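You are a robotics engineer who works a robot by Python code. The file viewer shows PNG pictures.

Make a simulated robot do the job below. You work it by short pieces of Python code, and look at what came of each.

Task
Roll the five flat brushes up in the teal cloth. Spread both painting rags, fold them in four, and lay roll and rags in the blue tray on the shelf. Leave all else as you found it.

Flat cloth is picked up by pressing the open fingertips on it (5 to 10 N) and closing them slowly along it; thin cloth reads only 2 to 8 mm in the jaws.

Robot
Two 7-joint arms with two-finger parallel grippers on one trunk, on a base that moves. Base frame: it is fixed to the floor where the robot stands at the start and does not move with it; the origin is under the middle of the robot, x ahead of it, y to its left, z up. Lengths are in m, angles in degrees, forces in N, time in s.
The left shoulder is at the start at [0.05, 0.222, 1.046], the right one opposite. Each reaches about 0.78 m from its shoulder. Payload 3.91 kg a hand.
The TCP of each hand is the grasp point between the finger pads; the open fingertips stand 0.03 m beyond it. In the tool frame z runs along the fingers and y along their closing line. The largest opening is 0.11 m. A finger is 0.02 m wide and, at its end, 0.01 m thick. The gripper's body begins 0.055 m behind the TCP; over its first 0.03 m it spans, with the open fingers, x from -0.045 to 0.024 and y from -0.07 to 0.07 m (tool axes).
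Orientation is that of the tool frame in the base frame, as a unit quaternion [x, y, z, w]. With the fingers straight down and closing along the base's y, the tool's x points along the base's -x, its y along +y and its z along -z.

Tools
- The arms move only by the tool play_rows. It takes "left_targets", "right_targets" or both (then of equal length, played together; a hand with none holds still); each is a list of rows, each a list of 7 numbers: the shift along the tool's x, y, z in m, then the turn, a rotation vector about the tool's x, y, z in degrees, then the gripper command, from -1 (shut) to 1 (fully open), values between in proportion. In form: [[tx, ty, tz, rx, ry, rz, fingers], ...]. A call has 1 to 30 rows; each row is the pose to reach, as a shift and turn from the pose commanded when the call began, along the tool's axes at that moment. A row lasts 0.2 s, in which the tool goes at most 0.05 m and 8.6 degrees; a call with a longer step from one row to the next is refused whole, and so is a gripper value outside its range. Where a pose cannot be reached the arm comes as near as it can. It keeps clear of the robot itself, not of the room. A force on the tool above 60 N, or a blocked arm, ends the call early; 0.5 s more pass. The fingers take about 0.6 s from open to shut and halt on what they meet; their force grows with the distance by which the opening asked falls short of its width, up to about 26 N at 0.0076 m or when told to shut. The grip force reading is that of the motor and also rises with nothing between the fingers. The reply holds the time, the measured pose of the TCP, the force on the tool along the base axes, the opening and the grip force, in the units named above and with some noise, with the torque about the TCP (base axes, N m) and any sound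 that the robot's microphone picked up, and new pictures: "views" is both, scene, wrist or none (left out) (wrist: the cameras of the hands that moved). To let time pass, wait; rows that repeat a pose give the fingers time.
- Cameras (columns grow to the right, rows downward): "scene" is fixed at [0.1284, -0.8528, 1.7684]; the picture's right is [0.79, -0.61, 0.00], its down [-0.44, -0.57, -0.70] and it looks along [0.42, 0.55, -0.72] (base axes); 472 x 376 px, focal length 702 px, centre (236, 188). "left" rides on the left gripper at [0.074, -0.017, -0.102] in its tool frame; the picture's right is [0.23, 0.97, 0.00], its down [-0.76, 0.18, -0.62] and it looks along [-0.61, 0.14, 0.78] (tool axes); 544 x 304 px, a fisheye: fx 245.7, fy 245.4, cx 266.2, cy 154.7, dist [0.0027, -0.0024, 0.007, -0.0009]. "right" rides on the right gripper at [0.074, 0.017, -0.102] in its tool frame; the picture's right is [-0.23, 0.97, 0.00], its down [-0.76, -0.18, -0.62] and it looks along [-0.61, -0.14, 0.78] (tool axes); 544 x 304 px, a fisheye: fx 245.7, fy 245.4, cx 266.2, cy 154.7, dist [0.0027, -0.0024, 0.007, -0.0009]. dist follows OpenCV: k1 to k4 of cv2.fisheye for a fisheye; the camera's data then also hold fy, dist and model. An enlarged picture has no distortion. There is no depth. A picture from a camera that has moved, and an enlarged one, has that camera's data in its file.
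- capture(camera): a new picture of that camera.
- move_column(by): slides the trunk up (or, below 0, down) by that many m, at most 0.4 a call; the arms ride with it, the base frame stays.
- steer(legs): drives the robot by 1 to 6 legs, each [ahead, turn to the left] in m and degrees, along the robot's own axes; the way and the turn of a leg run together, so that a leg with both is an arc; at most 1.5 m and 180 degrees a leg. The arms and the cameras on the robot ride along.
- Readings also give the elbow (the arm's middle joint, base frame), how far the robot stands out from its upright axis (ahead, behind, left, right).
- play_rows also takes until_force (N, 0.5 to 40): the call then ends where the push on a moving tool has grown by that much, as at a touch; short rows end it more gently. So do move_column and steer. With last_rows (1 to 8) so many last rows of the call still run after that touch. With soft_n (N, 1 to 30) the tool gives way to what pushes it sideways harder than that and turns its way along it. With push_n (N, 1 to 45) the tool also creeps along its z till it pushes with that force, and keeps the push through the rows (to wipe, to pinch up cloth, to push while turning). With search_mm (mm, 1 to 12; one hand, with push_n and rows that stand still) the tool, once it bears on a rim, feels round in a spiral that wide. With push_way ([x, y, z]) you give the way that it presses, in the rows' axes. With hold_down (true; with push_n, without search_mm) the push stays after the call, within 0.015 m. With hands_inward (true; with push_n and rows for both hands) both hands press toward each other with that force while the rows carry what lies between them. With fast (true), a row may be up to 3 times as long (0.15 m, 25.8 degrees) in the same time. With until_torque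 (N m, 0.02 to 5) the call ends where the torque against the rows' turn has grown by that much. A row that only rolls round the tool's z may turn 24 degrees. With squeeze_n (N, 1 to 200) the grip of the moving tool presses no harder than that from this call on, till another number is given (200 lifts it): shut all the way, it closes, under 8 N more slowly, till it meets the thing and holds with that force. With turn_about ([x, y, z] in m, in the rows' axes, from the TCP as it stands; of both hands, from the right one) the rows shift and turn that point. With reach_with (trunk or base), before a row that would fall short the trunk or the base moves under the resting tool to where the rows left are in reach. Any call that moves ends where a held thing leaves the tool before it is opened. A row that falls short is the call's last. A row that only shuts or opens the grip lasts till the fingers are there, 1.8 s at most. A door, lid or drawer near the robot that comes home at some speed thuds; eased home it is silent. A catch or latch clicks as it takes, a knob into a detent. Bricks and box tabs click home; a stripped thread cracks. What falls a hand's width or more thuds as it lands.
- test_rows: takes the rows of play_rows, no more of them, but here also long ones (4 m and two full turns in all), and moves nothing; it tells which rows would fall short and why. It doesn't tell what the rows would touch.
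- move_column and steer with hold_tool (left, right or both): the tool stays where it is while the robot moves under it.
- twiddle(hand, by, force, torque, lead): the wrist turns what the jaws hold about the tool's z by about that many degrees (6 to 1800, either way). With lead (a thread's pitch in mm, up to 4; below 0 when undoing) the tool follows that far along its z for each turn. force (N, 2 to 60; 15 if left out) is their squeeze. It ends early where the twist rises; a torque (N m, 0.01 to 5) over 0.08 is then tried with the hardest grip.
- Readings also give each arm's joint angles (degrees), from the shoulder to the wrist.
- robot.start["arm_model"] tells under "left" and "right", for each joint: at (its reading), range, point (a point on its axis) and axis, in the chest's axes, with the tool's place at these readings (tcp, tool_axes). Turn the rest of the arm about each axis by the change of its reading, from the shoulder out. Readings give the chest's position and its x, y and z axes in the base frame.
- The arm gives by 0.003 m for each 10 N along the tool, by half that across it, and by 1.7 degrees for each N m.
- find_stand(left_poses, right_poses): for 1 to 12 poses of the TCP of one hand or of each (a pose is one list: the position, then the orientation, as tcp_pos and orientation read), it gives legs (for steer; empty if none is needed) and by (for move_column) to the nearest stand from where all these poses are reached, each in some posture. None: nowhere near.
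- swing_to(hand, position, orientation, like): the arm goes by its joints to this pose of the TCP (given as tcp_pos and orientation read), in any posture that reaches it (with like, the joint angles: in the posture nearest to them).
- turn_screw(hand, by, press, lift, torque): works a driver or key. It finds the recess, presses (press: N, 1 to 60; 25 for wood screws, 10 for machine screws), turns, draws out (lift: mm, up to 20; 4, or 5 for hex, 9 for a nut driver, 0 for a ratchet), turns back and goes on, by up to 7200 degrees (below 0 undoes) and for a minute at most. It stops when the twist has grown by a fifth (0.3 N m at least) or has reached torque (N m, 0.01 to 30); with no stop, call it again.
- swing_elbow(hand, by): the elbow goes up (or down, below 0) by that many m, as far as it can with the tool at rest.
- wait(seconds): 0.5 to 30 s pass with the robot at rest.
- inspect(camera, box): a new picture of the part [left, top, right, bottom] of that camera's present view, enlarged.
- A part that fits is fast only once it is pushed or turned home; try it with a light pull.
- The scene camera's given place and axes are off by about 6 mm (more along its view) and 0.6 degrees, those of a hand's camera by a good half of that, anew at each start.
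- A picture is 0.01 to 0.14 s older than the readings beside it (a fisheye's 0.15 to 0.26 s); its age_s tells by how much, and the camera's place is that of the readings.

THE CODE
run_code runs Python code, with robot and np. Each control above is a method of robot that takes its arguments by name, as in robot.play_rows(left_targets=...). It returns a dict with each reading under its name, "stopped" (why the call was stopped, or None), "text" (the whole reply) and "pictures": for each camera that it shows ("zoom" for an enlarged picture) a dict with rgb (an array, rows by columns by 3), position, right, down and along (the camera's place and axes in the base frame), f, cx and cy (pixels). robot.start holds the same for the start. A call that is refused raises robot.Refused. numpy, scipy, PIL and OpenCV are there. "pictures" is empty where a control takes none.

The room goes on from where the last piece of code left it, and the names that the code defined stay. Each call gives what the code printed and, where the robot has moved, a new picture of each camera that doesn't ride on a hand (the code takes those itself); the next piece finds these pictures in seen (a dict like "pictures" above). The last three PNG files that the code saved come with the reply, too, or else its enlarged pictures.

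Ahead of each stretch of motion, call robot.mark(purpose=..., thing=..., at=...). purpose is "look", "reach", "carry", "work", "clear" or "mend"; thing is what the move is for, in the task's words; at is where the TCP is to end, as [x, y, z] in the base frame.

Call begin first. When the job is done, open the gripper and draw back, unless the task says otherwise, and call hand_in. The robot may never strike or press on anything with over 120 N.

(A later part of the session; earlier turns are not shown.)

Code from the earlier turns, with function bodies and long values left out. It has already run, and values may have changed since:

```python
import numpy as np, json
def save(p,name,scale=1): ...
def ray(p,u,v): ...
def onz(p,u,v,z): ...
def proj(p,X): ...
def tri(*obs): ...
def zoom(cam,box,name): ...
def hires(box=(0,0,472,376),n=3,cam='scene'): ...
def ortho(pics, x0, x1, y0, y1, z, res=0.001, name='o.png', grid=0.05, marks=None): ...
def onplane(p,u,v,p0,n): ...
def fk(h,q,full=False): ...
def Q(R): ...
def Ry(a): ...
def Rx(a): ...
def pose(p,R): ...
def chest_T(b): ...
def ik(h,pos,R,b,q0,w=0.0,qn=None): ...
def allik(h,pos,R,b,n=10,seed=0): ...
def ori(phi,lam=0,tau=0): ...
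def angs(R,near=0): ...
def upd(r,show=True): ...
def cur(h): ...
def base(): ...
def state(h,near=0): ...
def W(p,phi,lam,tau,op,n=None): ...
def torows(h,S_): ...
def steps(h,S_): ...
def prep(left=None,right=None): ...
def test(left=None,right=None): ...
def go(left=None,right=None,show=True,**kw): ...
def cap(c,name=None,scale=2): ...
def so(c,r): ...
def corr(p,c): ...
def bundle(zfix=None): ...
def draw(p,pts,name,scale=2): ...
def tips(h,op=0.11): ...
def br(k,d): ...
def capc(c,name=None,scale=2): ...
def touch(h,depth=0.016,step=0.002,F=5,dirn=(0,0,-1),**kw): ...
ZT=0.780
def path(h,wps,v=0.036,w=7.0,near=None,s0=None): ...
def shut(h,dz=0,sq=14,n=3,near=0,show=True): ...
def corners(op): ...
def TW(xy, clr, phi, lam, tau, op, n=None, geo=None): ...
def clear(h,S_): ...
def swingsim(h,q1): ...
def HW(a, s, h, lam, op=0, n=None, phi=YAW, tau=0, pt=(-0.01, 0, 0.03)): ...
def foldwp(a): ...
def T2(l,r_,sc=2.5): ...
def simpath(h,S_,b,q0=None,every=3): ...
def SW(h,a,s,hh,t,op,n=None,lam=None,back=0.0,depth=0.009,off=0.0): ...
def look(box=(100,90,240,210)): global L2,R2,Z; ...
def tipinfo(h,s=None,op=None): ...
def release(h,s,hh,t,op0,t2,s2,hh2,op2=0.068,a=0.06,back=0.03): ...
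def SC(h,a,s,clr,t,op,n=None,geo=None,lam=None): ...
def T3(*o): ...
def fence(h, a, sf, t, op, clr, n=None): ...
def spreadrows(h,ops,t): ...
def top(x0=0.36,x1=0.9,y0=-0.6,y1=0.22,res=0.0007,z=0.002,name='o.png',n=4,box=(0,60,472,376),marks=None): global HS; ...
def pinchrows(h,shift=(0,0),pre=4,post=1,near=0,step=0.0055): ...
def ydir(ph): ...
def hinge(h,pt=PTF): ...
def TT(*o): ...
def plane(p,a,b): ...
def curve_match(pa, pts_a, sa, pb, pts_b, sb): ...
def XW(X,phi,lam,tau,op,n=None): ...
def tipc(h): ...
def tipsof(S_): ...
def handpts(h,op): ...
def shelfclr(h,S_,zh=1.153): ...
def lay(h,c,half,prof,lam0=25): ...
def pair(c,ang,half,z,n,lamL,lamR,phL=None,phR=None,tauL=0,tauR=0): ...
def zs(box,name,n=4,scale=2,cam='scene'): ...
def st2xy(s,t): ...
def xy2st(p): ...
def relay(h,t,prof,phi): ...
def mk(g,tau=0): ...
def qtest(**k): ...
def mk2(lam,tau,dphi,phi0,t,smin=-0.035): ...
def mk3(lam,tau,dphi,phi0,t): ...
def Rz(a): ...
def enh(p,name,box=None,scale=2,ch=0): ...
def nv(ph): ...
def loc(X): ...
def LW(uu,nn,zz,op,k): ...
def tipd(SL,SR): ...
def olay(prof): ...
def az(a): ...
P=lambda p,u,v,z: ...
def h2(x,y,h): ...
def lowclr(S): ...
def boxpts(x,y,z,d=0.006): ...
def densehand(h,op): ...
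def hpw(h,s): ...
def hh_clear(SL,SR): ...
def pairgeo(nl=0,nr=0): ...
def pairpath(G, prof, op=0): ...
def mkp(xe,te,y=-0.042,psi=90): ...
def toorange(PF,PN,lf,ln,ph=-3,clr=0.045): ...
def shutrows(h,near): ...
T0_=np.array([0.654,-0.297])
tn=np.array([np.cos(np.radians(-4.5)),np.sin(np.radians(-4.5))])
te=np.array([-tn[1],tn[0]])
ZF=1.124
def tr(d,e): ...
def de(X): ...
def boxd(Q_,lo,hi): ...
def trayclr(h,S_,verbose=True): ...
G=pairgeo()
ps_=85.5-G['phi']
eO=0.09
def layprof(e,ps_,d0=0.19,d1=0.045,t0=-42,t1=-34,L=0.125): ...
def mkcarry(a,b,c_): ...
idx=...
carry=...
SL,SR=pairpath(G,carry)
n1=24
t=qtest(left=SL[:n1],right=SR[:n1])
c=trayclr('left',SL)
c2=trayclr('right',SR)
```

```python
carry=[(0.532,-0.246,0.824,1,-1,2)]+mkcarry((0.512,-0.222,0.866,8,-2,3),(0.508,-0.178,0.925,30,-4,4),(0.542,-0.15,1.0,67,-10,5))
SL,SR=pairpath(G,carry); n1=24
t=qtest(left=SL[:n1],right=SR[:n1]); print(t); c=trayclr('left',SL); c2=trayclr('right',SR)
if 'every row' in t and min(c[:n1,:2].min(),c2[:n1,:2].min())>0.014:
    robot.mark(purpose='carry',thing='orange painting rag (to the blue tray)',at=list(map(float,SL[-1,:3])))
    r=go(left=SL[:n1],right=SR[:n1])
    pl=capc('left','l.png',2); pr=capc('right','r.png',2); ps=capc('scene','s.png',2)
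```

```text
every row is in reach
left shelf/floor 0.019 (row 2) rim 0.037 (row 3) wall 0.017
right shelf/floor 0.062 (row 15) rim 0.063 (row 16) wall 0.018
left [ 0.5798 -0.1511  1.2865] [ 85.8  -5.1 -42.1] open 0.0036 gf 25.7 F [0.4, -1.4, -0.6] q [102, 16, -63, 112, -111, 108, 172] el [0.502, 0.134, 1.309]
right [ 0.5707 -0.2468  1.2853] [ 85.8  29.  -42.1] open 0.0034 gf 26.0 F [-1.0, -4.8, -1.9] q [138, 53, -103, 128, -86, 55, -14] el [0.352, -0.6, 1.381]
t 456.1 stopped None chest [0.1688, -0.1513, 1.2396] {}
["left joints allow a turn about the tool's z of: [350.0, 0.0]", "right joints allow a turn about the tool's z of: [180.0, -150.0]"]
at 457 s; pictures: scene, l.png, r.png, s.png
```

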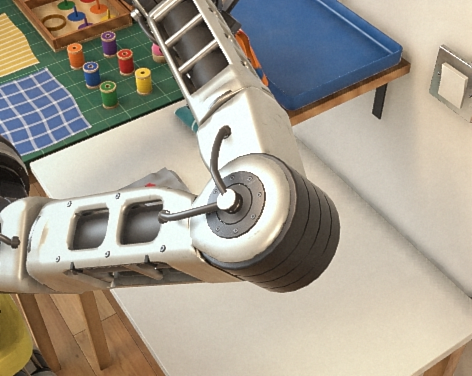

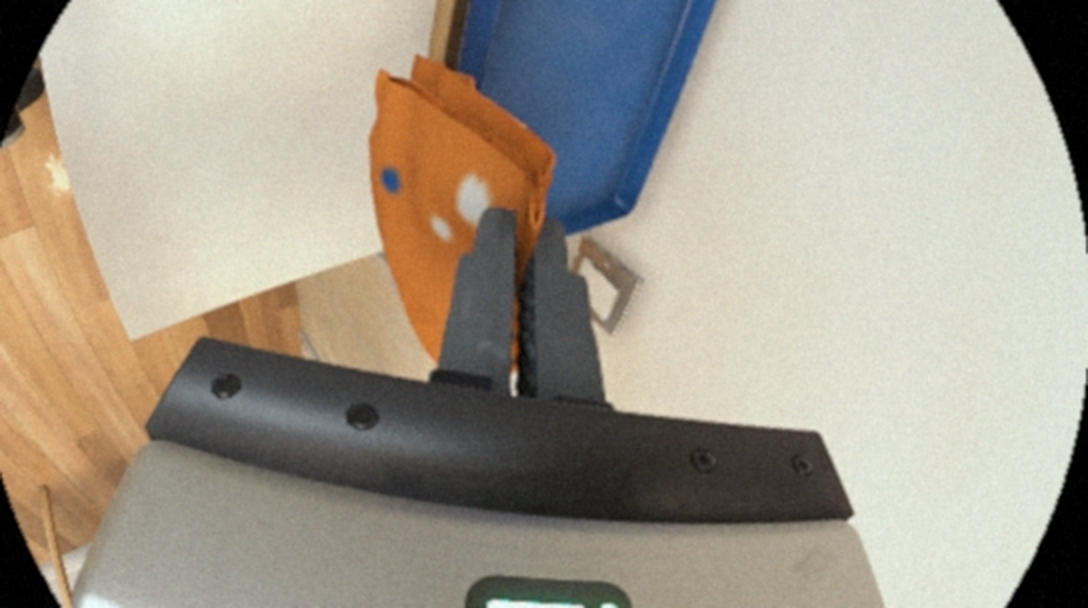

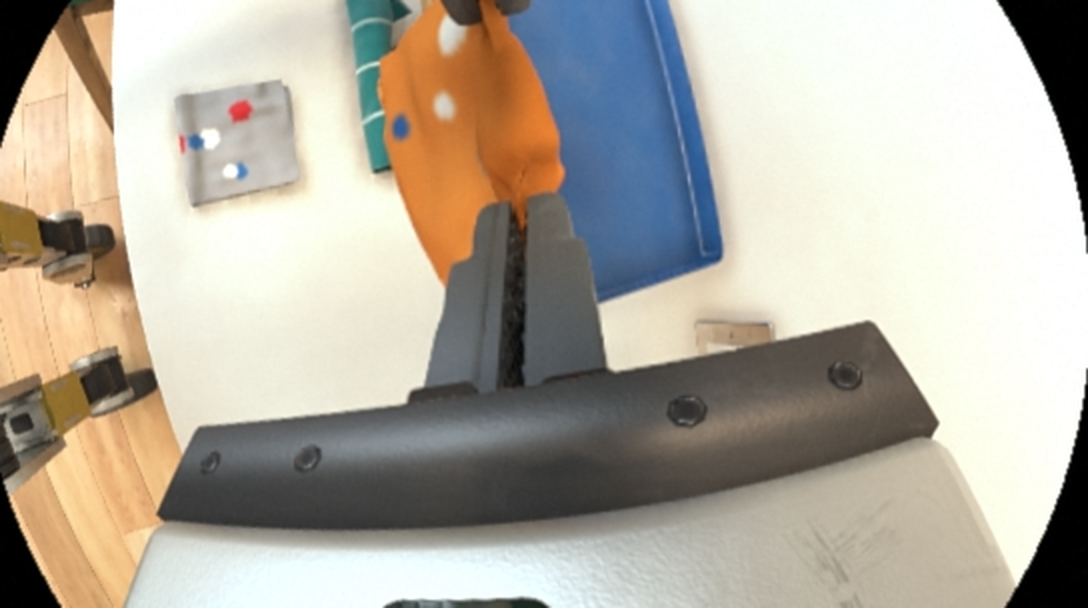

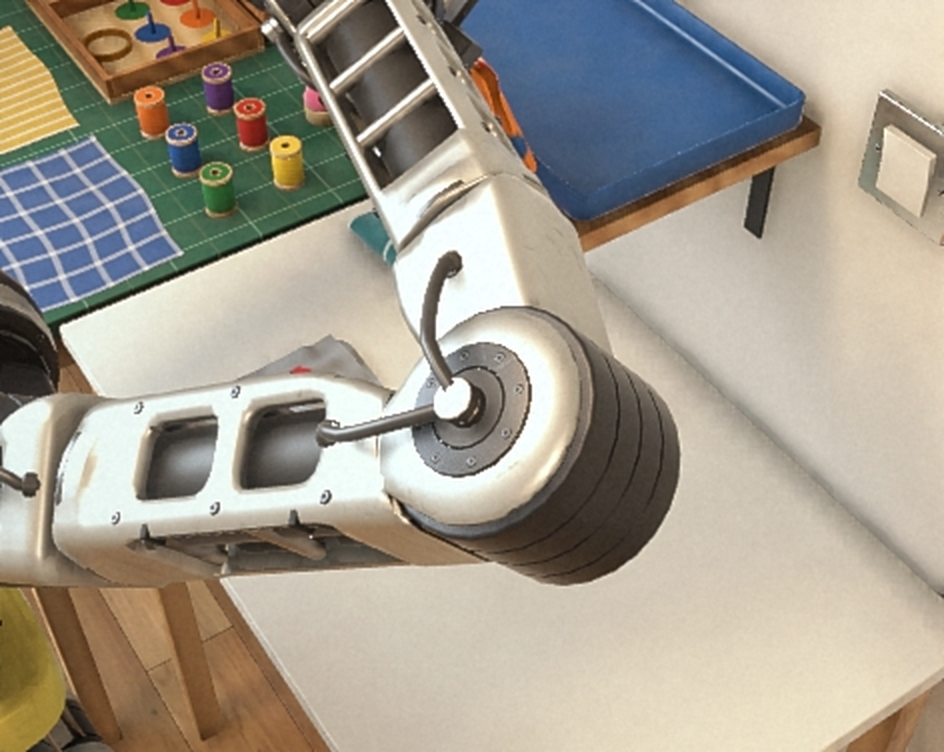

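```python
print('blue',TT((pl,390,180,2),(pr,401,126,2)),'corner',TT((pl,380,70,2),(pr,382,62,2)))
a=zs((175,10,300,135),'a.png',4,2,'left')
b=zs((180,0,310,150),'b.png',4,2,'right')
print(qtest(left=SL[n1:],right=SR[n1:]))
LL,LR=pairpath(G,carry+layprof(eO,ps_))
print(len(LL)-n1,qtest(left=LL[n1:],right=LR[n1:]))
```

```text
blue (array([ 0.5938, -0.1759,  1.1865]), [0.0015, 0.0015]) corner (array([ 0.601 , -0.1344,  1.1636]), [0.0003, 0.0003])
every row is in reach
29 every row is in reach
at 458 s; pictures: scene, a.png, b.png
```

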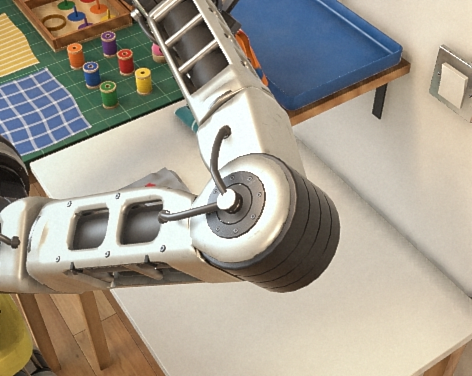

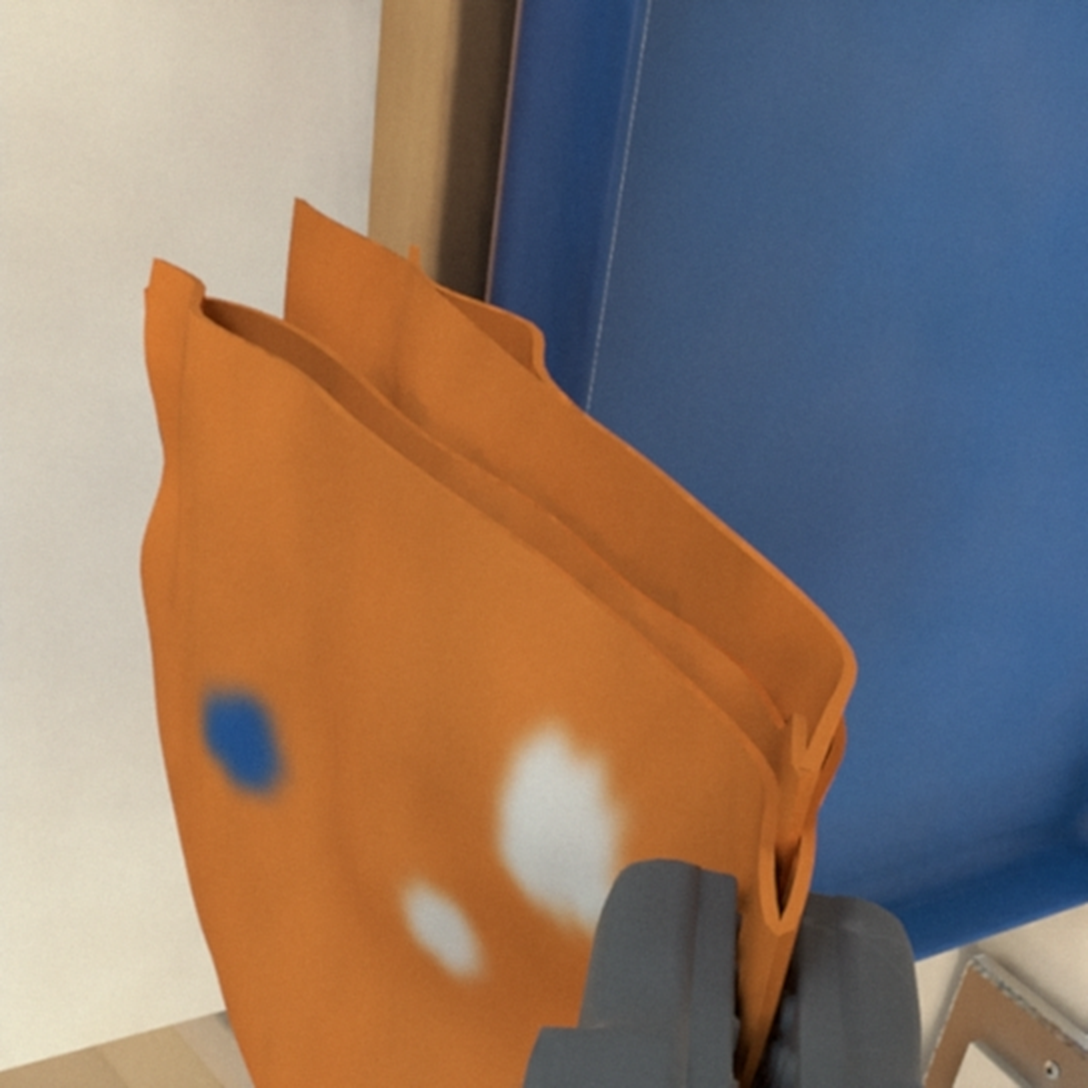

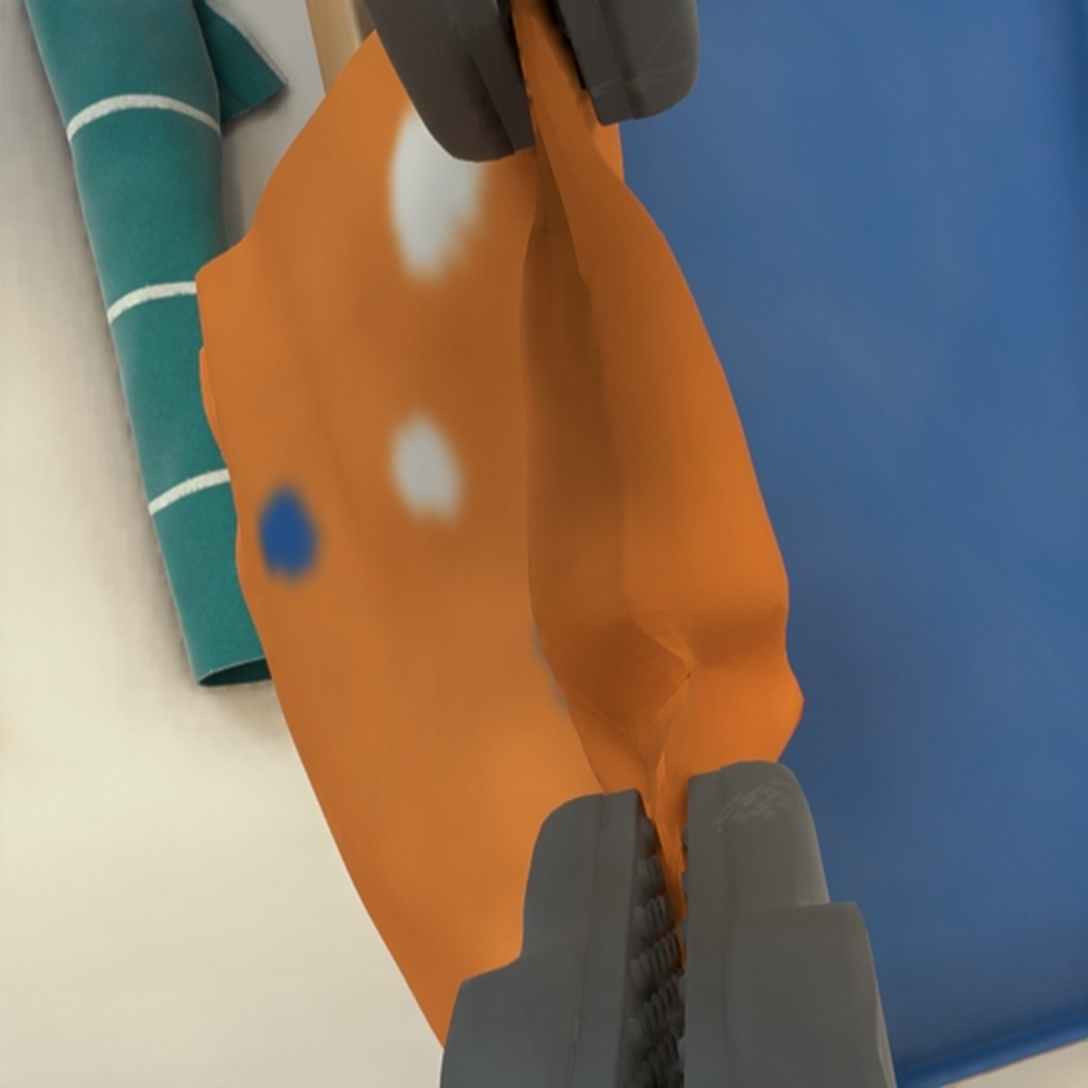

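```python
G['tau']=0
carry2=carry[:-1]+[(*tr(0.185,eO),ZF+0.142,ps_,-42,4)]
lp=layprof(eO,ps_,d0=0.185,d1=0.045,L=0.12)
LL,LR=pairpath(G,carry2+lp[:-1]); A1,A2=LL[n1:],LR[n1:]
t=qtest(left=A1,right=A2); print(t,len(A1)); c=trayclr('left',A1); c2=trayclr('right',A2)
print(np.linalg.norm(A1[0,:3]-cur('left')[0]))
if 'every row' in t and min(c.min(),c2.min())>0.007:
    robot.mark(purpose='carry',thing='orange painting rag (lay it in the blue tray)',at=list(map(float,A1[-1,:3])))
    r=go(left=A1,right=A2)
    pl=capc('left','l.png',2); pr=capc('right','r.png',2); ps=capc('scene','s.png',2)
```

```text
every row is in reach 26
left shelf/floor 0.012 (row 25) rim 0.027 (row 25) wall 0.022
right shelf/floor 0.010 (row 25) rim 0.021 (row 25) wall 0.023
0.02076354627828484
left [ 0.7034 -0.1684  1.1692] [ 85.   -4.2 -34.5] open 0.0036 gf 26.2 F [0.6, 0.4, -0.1] q [90, 13, -74, 90, -121, 90, 156] el [0.514, 0.1191, 1.245]
right [ 0.6949 -0.2646  1.1689] [ 85.4  29.3 -34.5] open 0.0032 gf 26.2 F [0.1, -4.6, -3.3] q [117, 46, -111, 106, -89, 42, -31] el [0.417, -0.576, 1.331]
t 463.9 stopped None chest [0.1687, -0.1514, 1.2391] {}
["left joints allow a turn about the tool's z of: [330.0, -40.0]", "right joints allow a turn about the tool's z of: [200.0, -140.0]"]
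at 464 s; pictures: scene, l.png, r.png, s.png
```

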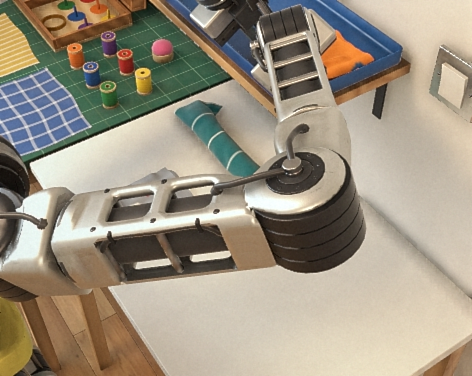

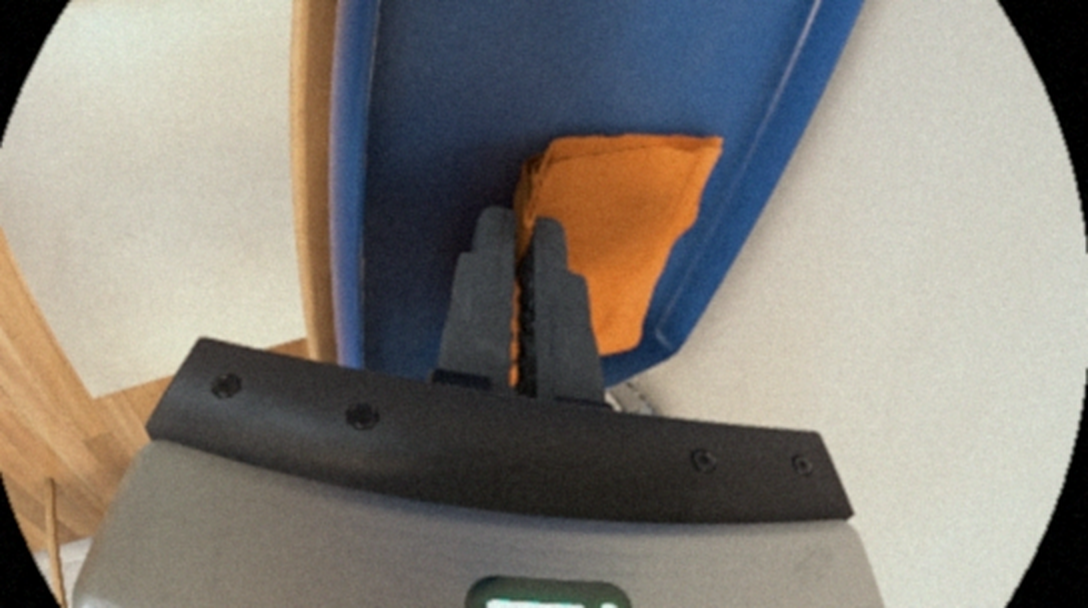

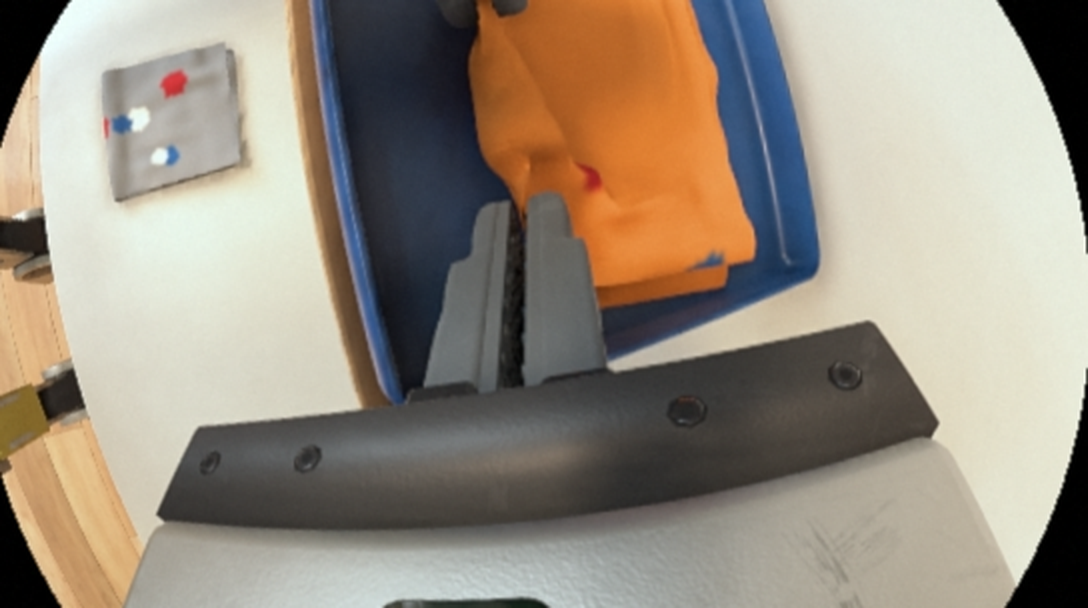

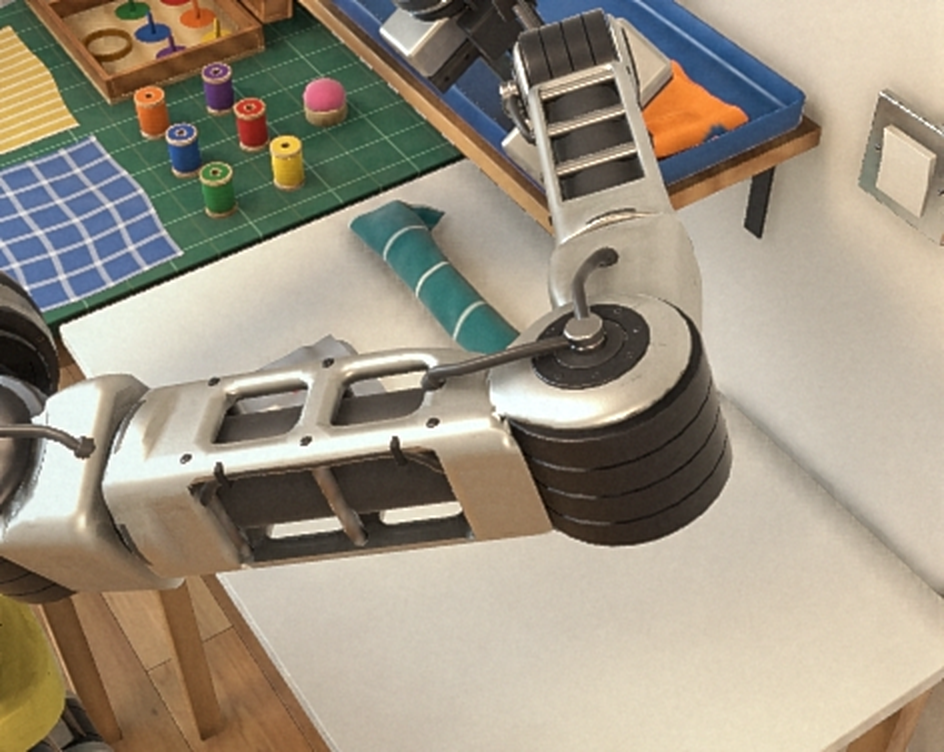

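```python
a=zs((235,40,385,190),'a.png',4,2,'left')
b=zs((220,0,400,170),'b.png',4,2,'right')
for nm,p,u,v in (('hemL',pl,721,138),('hemR',pl,640,346),('hemR2',pr,727,285),('edgeL',pl,600,136)):
    print(nm,de(P(p,u,v,1.128)).round(3))
print('rim',[de(P(pl,u,v,1.151)).round(3) for u,v in ((378,10),(366,200),(362,360),(862,10),(676,355))],[de(P(pr,u,v,1.151)).round(3) for u,v in ((818,278),(615,358),(328,10),(398,395))])
print(de(tipc('left')),de(tipc('right')),tipc('left')[2],tipc('right')[2])
```

```text
hemL [0.173 0.154]
hemR [0.195 0.002]
hemR2 [0.158 0.01 ]
edgeL [0.094 0.155]
rim [array([0.003, 0.198]), array([0.004, 0.156]), array([0.003, 0.101]), array([0.207, 0.24 ]), array([0.201, 0.014])] [array([0.203, 0.004]), array([0.072, 0.005]), array([0.005, 0.122]), array([0.003, 0.015])]
[0.0561 0.1297] [0.0531 0.0502] 1.144529707138072 1.1473347280924626
at 464 s; pictures: a.png, b.png
```

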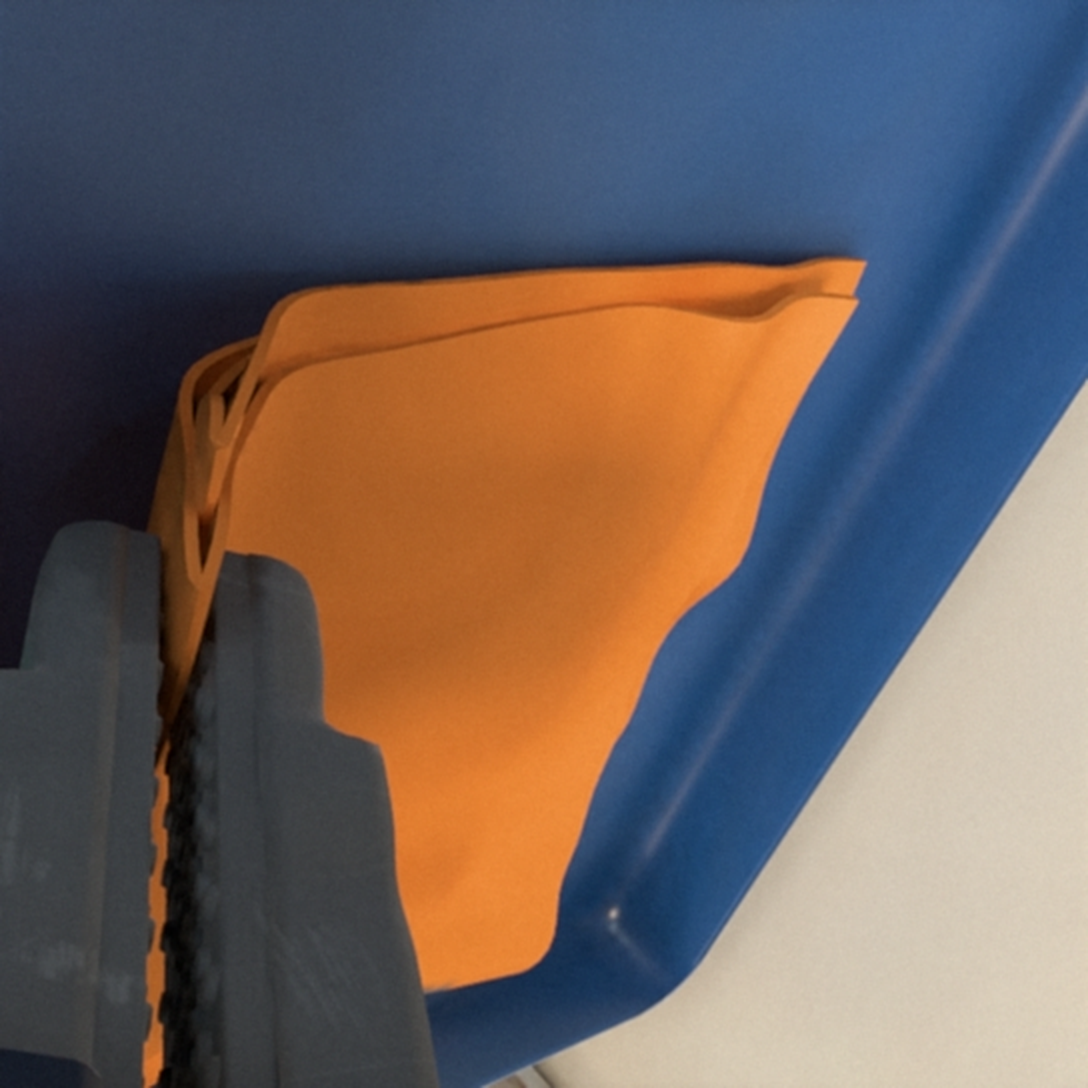

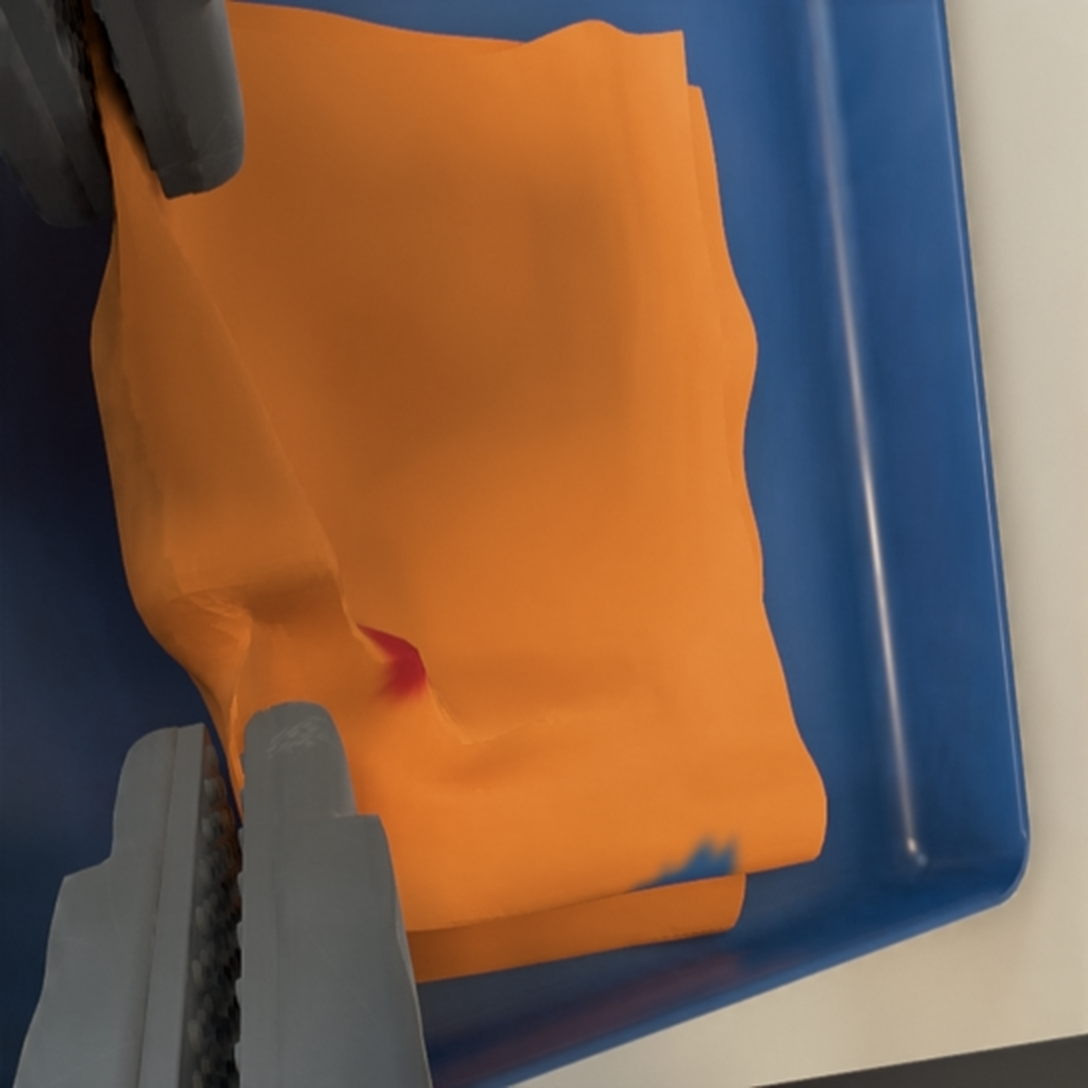

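```python
def relpath(G,d,e,ps_,t1,hh=0.015,o1=0.022,zf=ZF):
    c=np.r_[tr(d,e),zf+hh]; up=np.r_[tn*np.cos(np.radians(-t1)),np.sin(np.radians(-t1))]; c1=c+up*(o1-0.004)/2
    return [(c,t1,0,2),(c1+[0,0,0.0005],t1,o1,2),(c1+[0,0,0.001],t1,o1,2),(c1+np.r_[-tn*0.018,0.018],t1,0.026,2),(c1+np.r_[-tn*0.05,0.055],t1+1,0.03,2)]
def pairwps(G,lst,phi):
    L_,R_=[],[]
    for c,ta,op,n in lst:
        d=Rz(phi)@Rx(ta)@Rz(-G['phi'])@G['half']
        L_.append(XW(np.array(c)+d,phi,G['lamL'],ta,op,n)); R_.append(XW(np.array(c)-d,phi,G['lamR'],ta,op,n))
    return L_,R_
lst=relpath(G,0.046,0.092,ps_,-34)+[((0.57,-0.15,1.17),-30,0.036,4),((0.53,-0.08,1.0),-16,0.04,6)]
WL,WR=pairwps(G,lst,85.5)
PLg=np.array([0.500,0.006]); PRg=np.array([0.497,-0.080])
WL.append(TW(PLg,0.036,87.5,-10,-2,0.04,7)); WR.append(TW(PRg,0.036,87.5,24,-2,0.04,7))
SL=path('left',WL,near=87); SR=path('right',WR,near=87); print(len(SL),len(SR))
t=qtest(left=SL,right=SR); print(t); c=trayclr('left',SL); c2=trayclr('right',SR); hc=hh_clear(SL,SR); print(hc.round(3)); print(c[:14].round(3).T); print(c2[:14].round(3).T)
```

```text
27 27
every row is in reach
left shelf/floor 0.005 (row 3) rim 0.007 (row 7) wall 0.143
right shelf/floor 0.003 (row 3) rim 0.005 (row 7) wall 0.144
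[0.011 0.011 0.011 0.011 0.011 0.011 0.011 0.011 0.011 0.011 0.011 0.011
 0.011 0.011 0.011 0.011 0.01  0.01  0.01  0.011 0.011 0.01  0.01  0.01
 0.01  0.01  0.011]
[[0.007 0.005 0.005 0.005 0.005 0.005 0.01  0.021 0.042 0.058 0.063 0.074
  0.079 0.08 ]
 [0.019 0.016 0.015 0.014 0.015 0.015 0.012 0.007 0.014 0.033 0.044 0.054
  0.062 0.07 ]
 [0.158 0.16  0.152 0.143 0.143 0.143 0.149 0.16  0.173 0.19  0.213 0.242
  0.268 0.285]]
[[0.005 0.003 0.003 0.003 0.003 0.003 0.008 0.019 0.04  0.056 0.062 0.074
  0.078 0.08 ]
 [0.017 0.014 0.013 0.013 0.013 0.013 0.01  0.005 0.012 0.032 0.044 0.053
  0.062 0.07 ]
 [0.15  0.152 0.149 0.144 0.144 0.144 0.15  0.161 0.174 0.191 0.214 0.243
  0.269 0.286]]
at 464 s; pictures: scene
```

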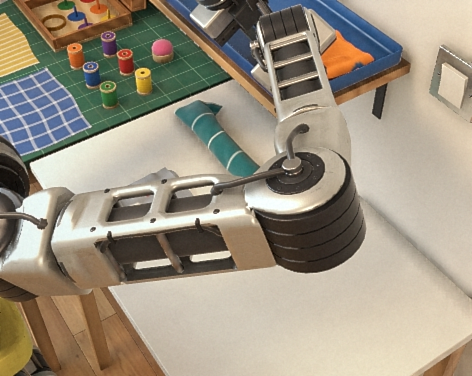

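```python
def relpath(G,d,e,ps_,t1,hh=0.016,o1=0.022,zf=ZF):
    c=np.r_[tr(d,e),zf+hh]; up=np.r_[tn*np.cos(np.radians(-t1)),np.sin(np.radians(-t1))]; c1=c+up*(o1-0.004)/2
    return [(c,t1,0,2),(c1+[0,0,0.0005],t1,o1,2),(c1+[0,0,0.001],t1,o1,2),(c1+np.r_[-tn*0.012,0.02],t1,0.024,2),(c1+np.r_[-tn*0.04,0.06],t1+1,0.03,2)]
lst=relpath(G,0.046,0.092,ps_,-34)+[((0.57,-0.15,1.17),-30,0.036,4),((0.53,-0.08,1.0),-16,0.04,6)]
WL,WR=pairwps(G,lst,85.5)
WL.append(TW(PLg,0.036,87.5,-10,-2,0.04,7)); WR.append(TW(PRg,0.036,87.5,24,-2,0.04,7))
SL=path('left',WL,near=87); SR=path('right',WR,near=87)
t=qtest(left=SL,right=SR); print(t); c=trayclr('left',SL); c2=trayclr('right',SR); hc=hh_clear(SL,SR)
if 'every row' in t and min(c[:,1].min(),c2[:,1].min())>0.0095 and min(c[:,0].min(),c2[:,0].min())>0.003 and hc.min()>0.008:
    robot.mark(purpose='clear',thing='orange painting rag',at=list(map(float,SL[9,:3])))
    r=go(left=SL[:10],right=SR[:10],show=False); print(r['stopped'])
    pl0=capc('left','l0.png',2)
    if r['stopped'] is None:
        robot.mark(purpose='reach',thing='grey painting rag (its spine, to carry it to the tray)',at=list(map(float,SL[-1,:3])))
        r=go(left=SL[10:],right=SR[10:])
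        pl=capc('left','l.png',2); pr=capc('right','r.png',2); g=zs((250,10,420,125),'g.png',3,2)
```

```text
every row is in reach
left shelf/floor 0.006 (row 3) rim 0.015 (row 7) wall 0.143
right shelf/floor 0.004 (row 3) rim 0.013 (row 7) wall 0.144
None
left [0.4984 0.0125 0.849 ] [87.7 -9.8 -2.1] open 0.0391 gf 0.0 F [-0.5, -0.3, -2.2] q [42, 52, -77, 116, -124, 71, 151] el [0.358, 0.293, 1.097]
right [ 0.4932 -0.0919  0.849 ] [87.5 24.2 -2. ] open 0.0387 gf 0.0 F [-1.7, -1.5, -1.3] q [82, 9, -126, 102, -121, 33, 22] el [0.51, -0.404, 1.188]
t 470.4 stopped None chest [0.1686, -0.1515, 1.2402] {}
["left joints allow a turn about the tool's z of: [350.0, -70.0]", "right joints allow a turn about the tool's z of: [210.0, -230.0]"]
at 470 s; pictures: scene, l.png, r.png, g.png
```

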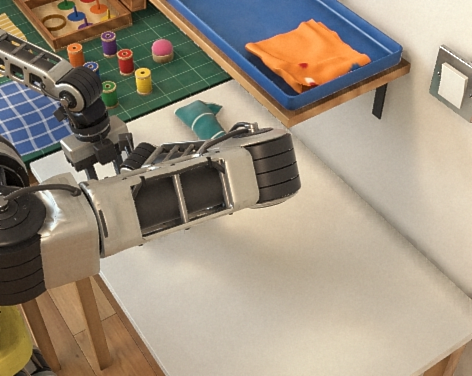

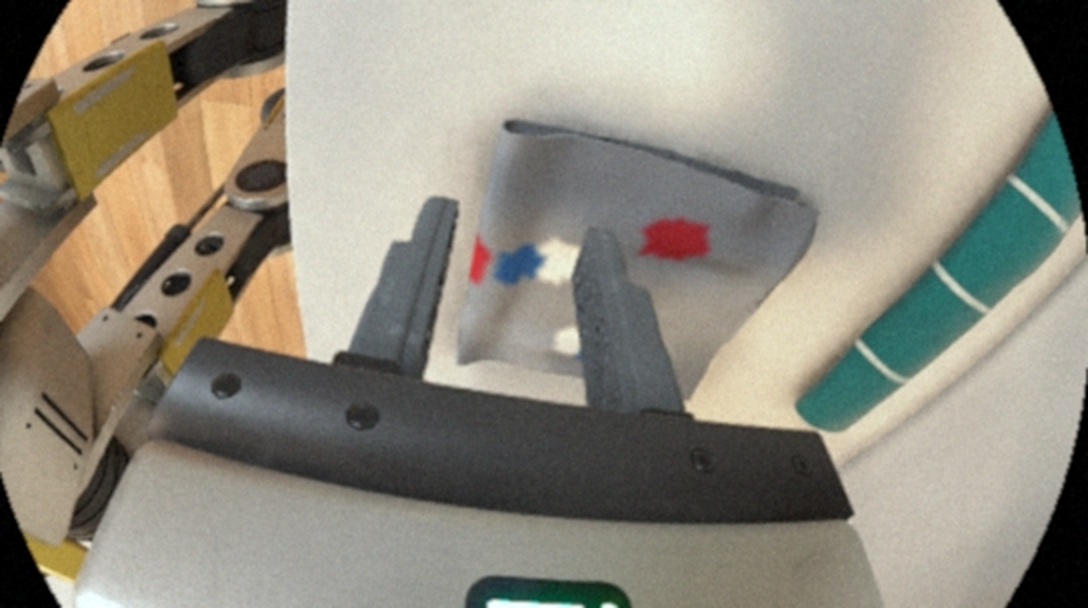

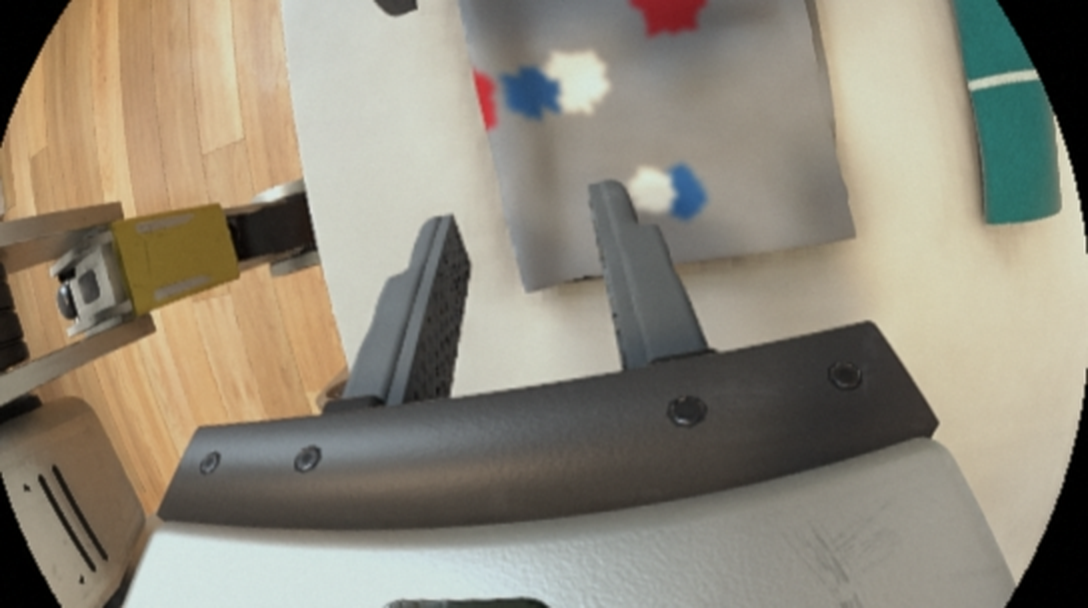

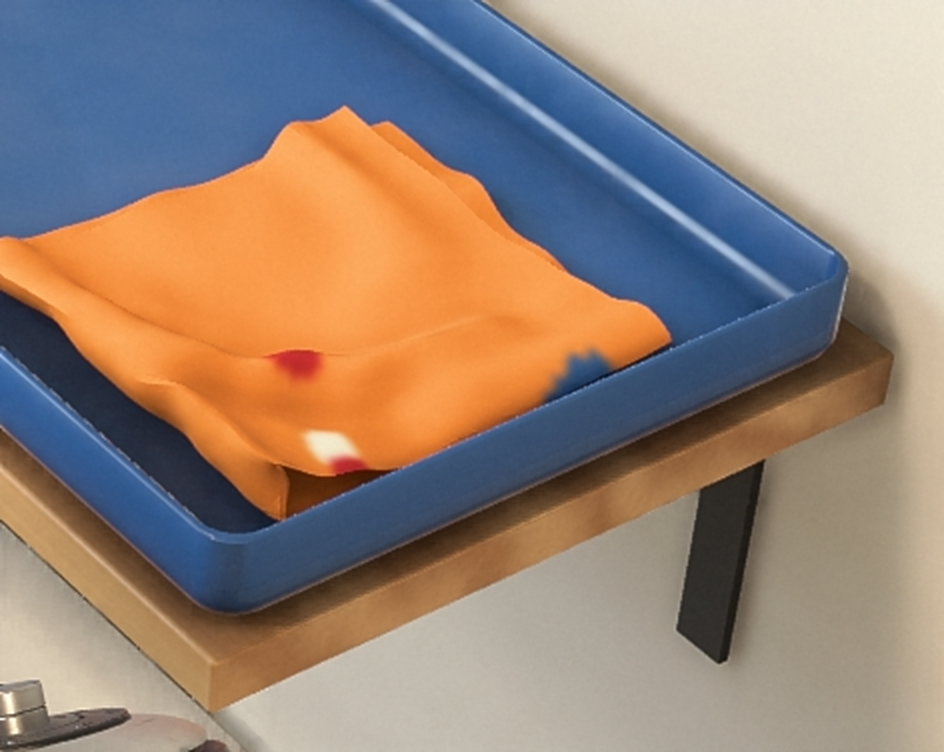

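```python
for z in (0.786,0.792):
    print(z,'L',[P(pl,u,v,z)[:2].round(4) for u,v in ((503,125),(482,210),(468,280),(458,362))])
    print(z,'R',[P(pr,u,v,z)[:2].round(4) for u,v in ((460,3),(474,72),(495,170),(526,291))])
print('blue',TT((pl,520,263,2),(pr,531,93,2)),'edgeL',P(pl,560,135,0.787),P(pl,560,126,0.783),'edgeR',P(pr,580,279,0.787))
a=zs((225,40,325,130),'a.png',4,2,'left')
o=top(0.63,0.89,-0.33,-0.07,res=0.00028,z=1.134-ZT,name='o.png',box=(235,5,410,120))
```

```text
0.786 L [array([0.4896, 0.028 ]), array([ 0.4872, -0.0095]), array([ 0.4856, -0.0485]), array([ 0.4857, -0.1114])]
0.786 R [array([0.4883, 0.0097]), array([ 0.4867, -0.0194]), array([ 0.4849, -0.0576]), array([ 0.4844, -0.1044])]
0.792 L [array([0.4894, 0.0311]), array([ 0.4871, -0.0049]), array([ 0.4855, -0.0424]), array([ 0.4857, -0.1028])]
0.792 R [array([0.489 , 0.0071]), array([ 0.4874, -0.0211]), array([ 0.4856, -0.058 ]), array([ 0.4852, -0.1032])]
blue (array([ 0.5055, -0.0334,  0.7871]), [0.0006, 0.0006]) edgeL [0.5091 0.0283 0.787 ] [0.509  0.0298 0.783 ] edgeR [ 0.5053 -0.1045  0.787 ]
at 470 s; pictures: a.png, o.png
```

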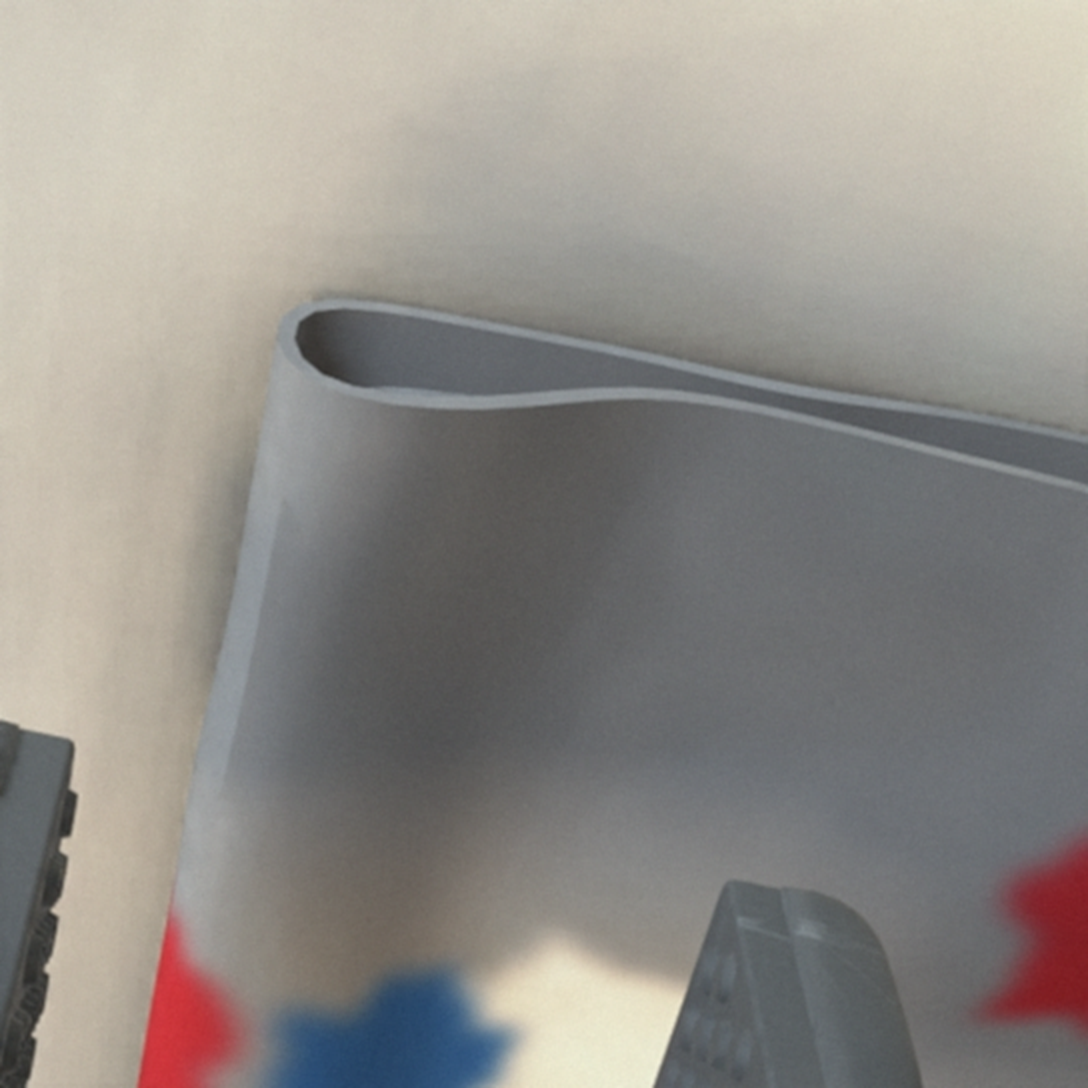

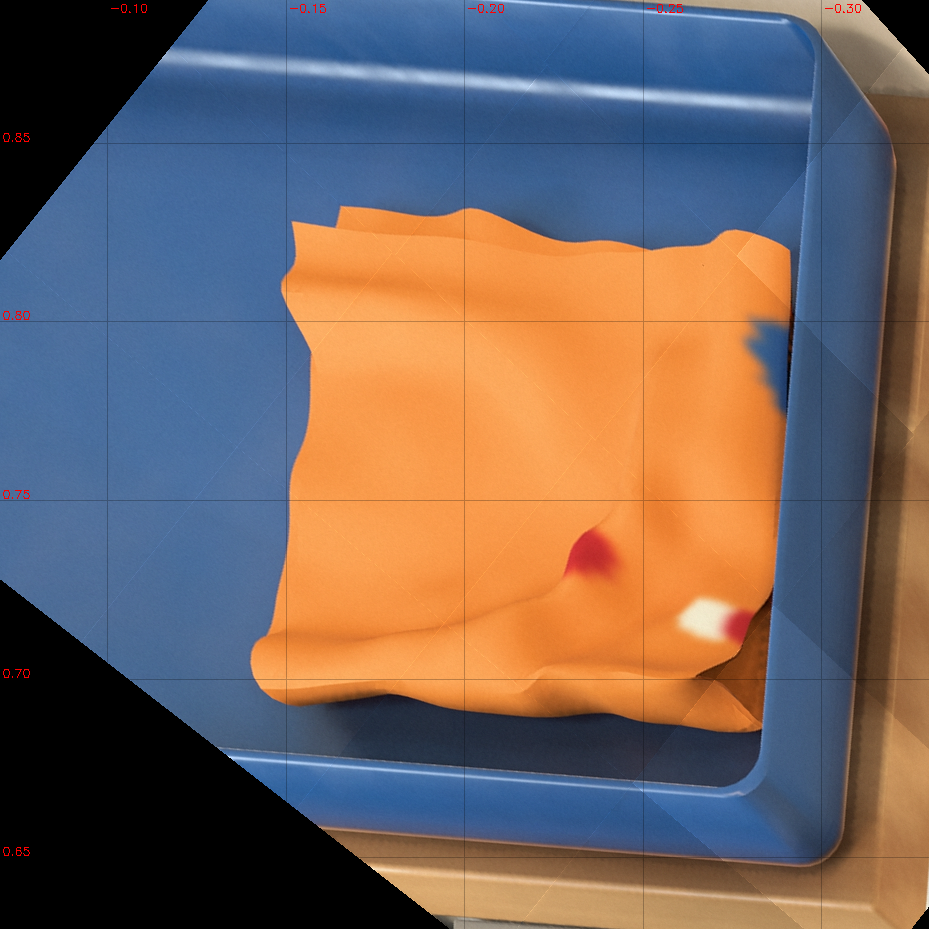

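```python
PLg=np.array([0.5020,0.003]); PRg=np.array([0.4990,-0.081])
SL=path('left',[TW(PLg,0.018,88,-10,-2,0.037,2),TW(PLg,0.0035,88,-10,-2,0.037,3)],near=87)
SR=path('right',[TW(PRg,0.018,88,24,-2,0.037,2),TW(PRg,0.0035,88,24,-2,0.037,3)],near=87)
t=qtest(left=SL,right=SR); c=hh_clear(SL,SR).min(); print(t,c)
if 'every row' in t and c>0.008 and min(lowclr(SL).min(),lowclr(SR).min())>0.003:
    robot.mark(purpose='reach',thing='grey painting rag (pinch its spine)',at=list(map(float,SL[-1,:3])))
    r=go(left=SL,right=SR,show=False); print(r['stopped'])
    AL=pinchrows('left',near=87,step=0.0037,pre=4); AR=pinchrows('right',near=87,step=0.0037,pre=4)
    r=go(left=AL[:-2],right=AR[:-2],push_n=7,squeeze_n=200)
    a=zs((210,40,320,150),'a.png',4,2,'left')
    b=zs((200,10,340,165),'b.png',4,2,'right')
```

```text
every row is in reach 0.00937585308096508
None
left [0.5029 0.0063 0.8144] [ 88.  -10.2  -2.3] open 0.0131 gf 2.1 F [0.2, -0.1, 8.6] q [40, 49, -78, 110, -127, 67, 150] el [0.358, 0.281, 1.08]
right [ 0.499  -0.0897  0.8135] [88.2 24.1 -2.5] open 0.0139 gf 1.7 F [1.0, -3.5, 7.1] q [77, 7, -127, 95, -122, 31, 19] el [0.505, -0.395, 1.162]
t 474.6 stopped None chest [0.1679, -0.1517, 1.2403] {}
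["left joints allow a turn about the tool's z of: [350.0, -70.0]", "right joints allow a turn about the tool's z of: [210.0, -220.0]"]
at 475 s; pictures: scene, a.png, b.png
```

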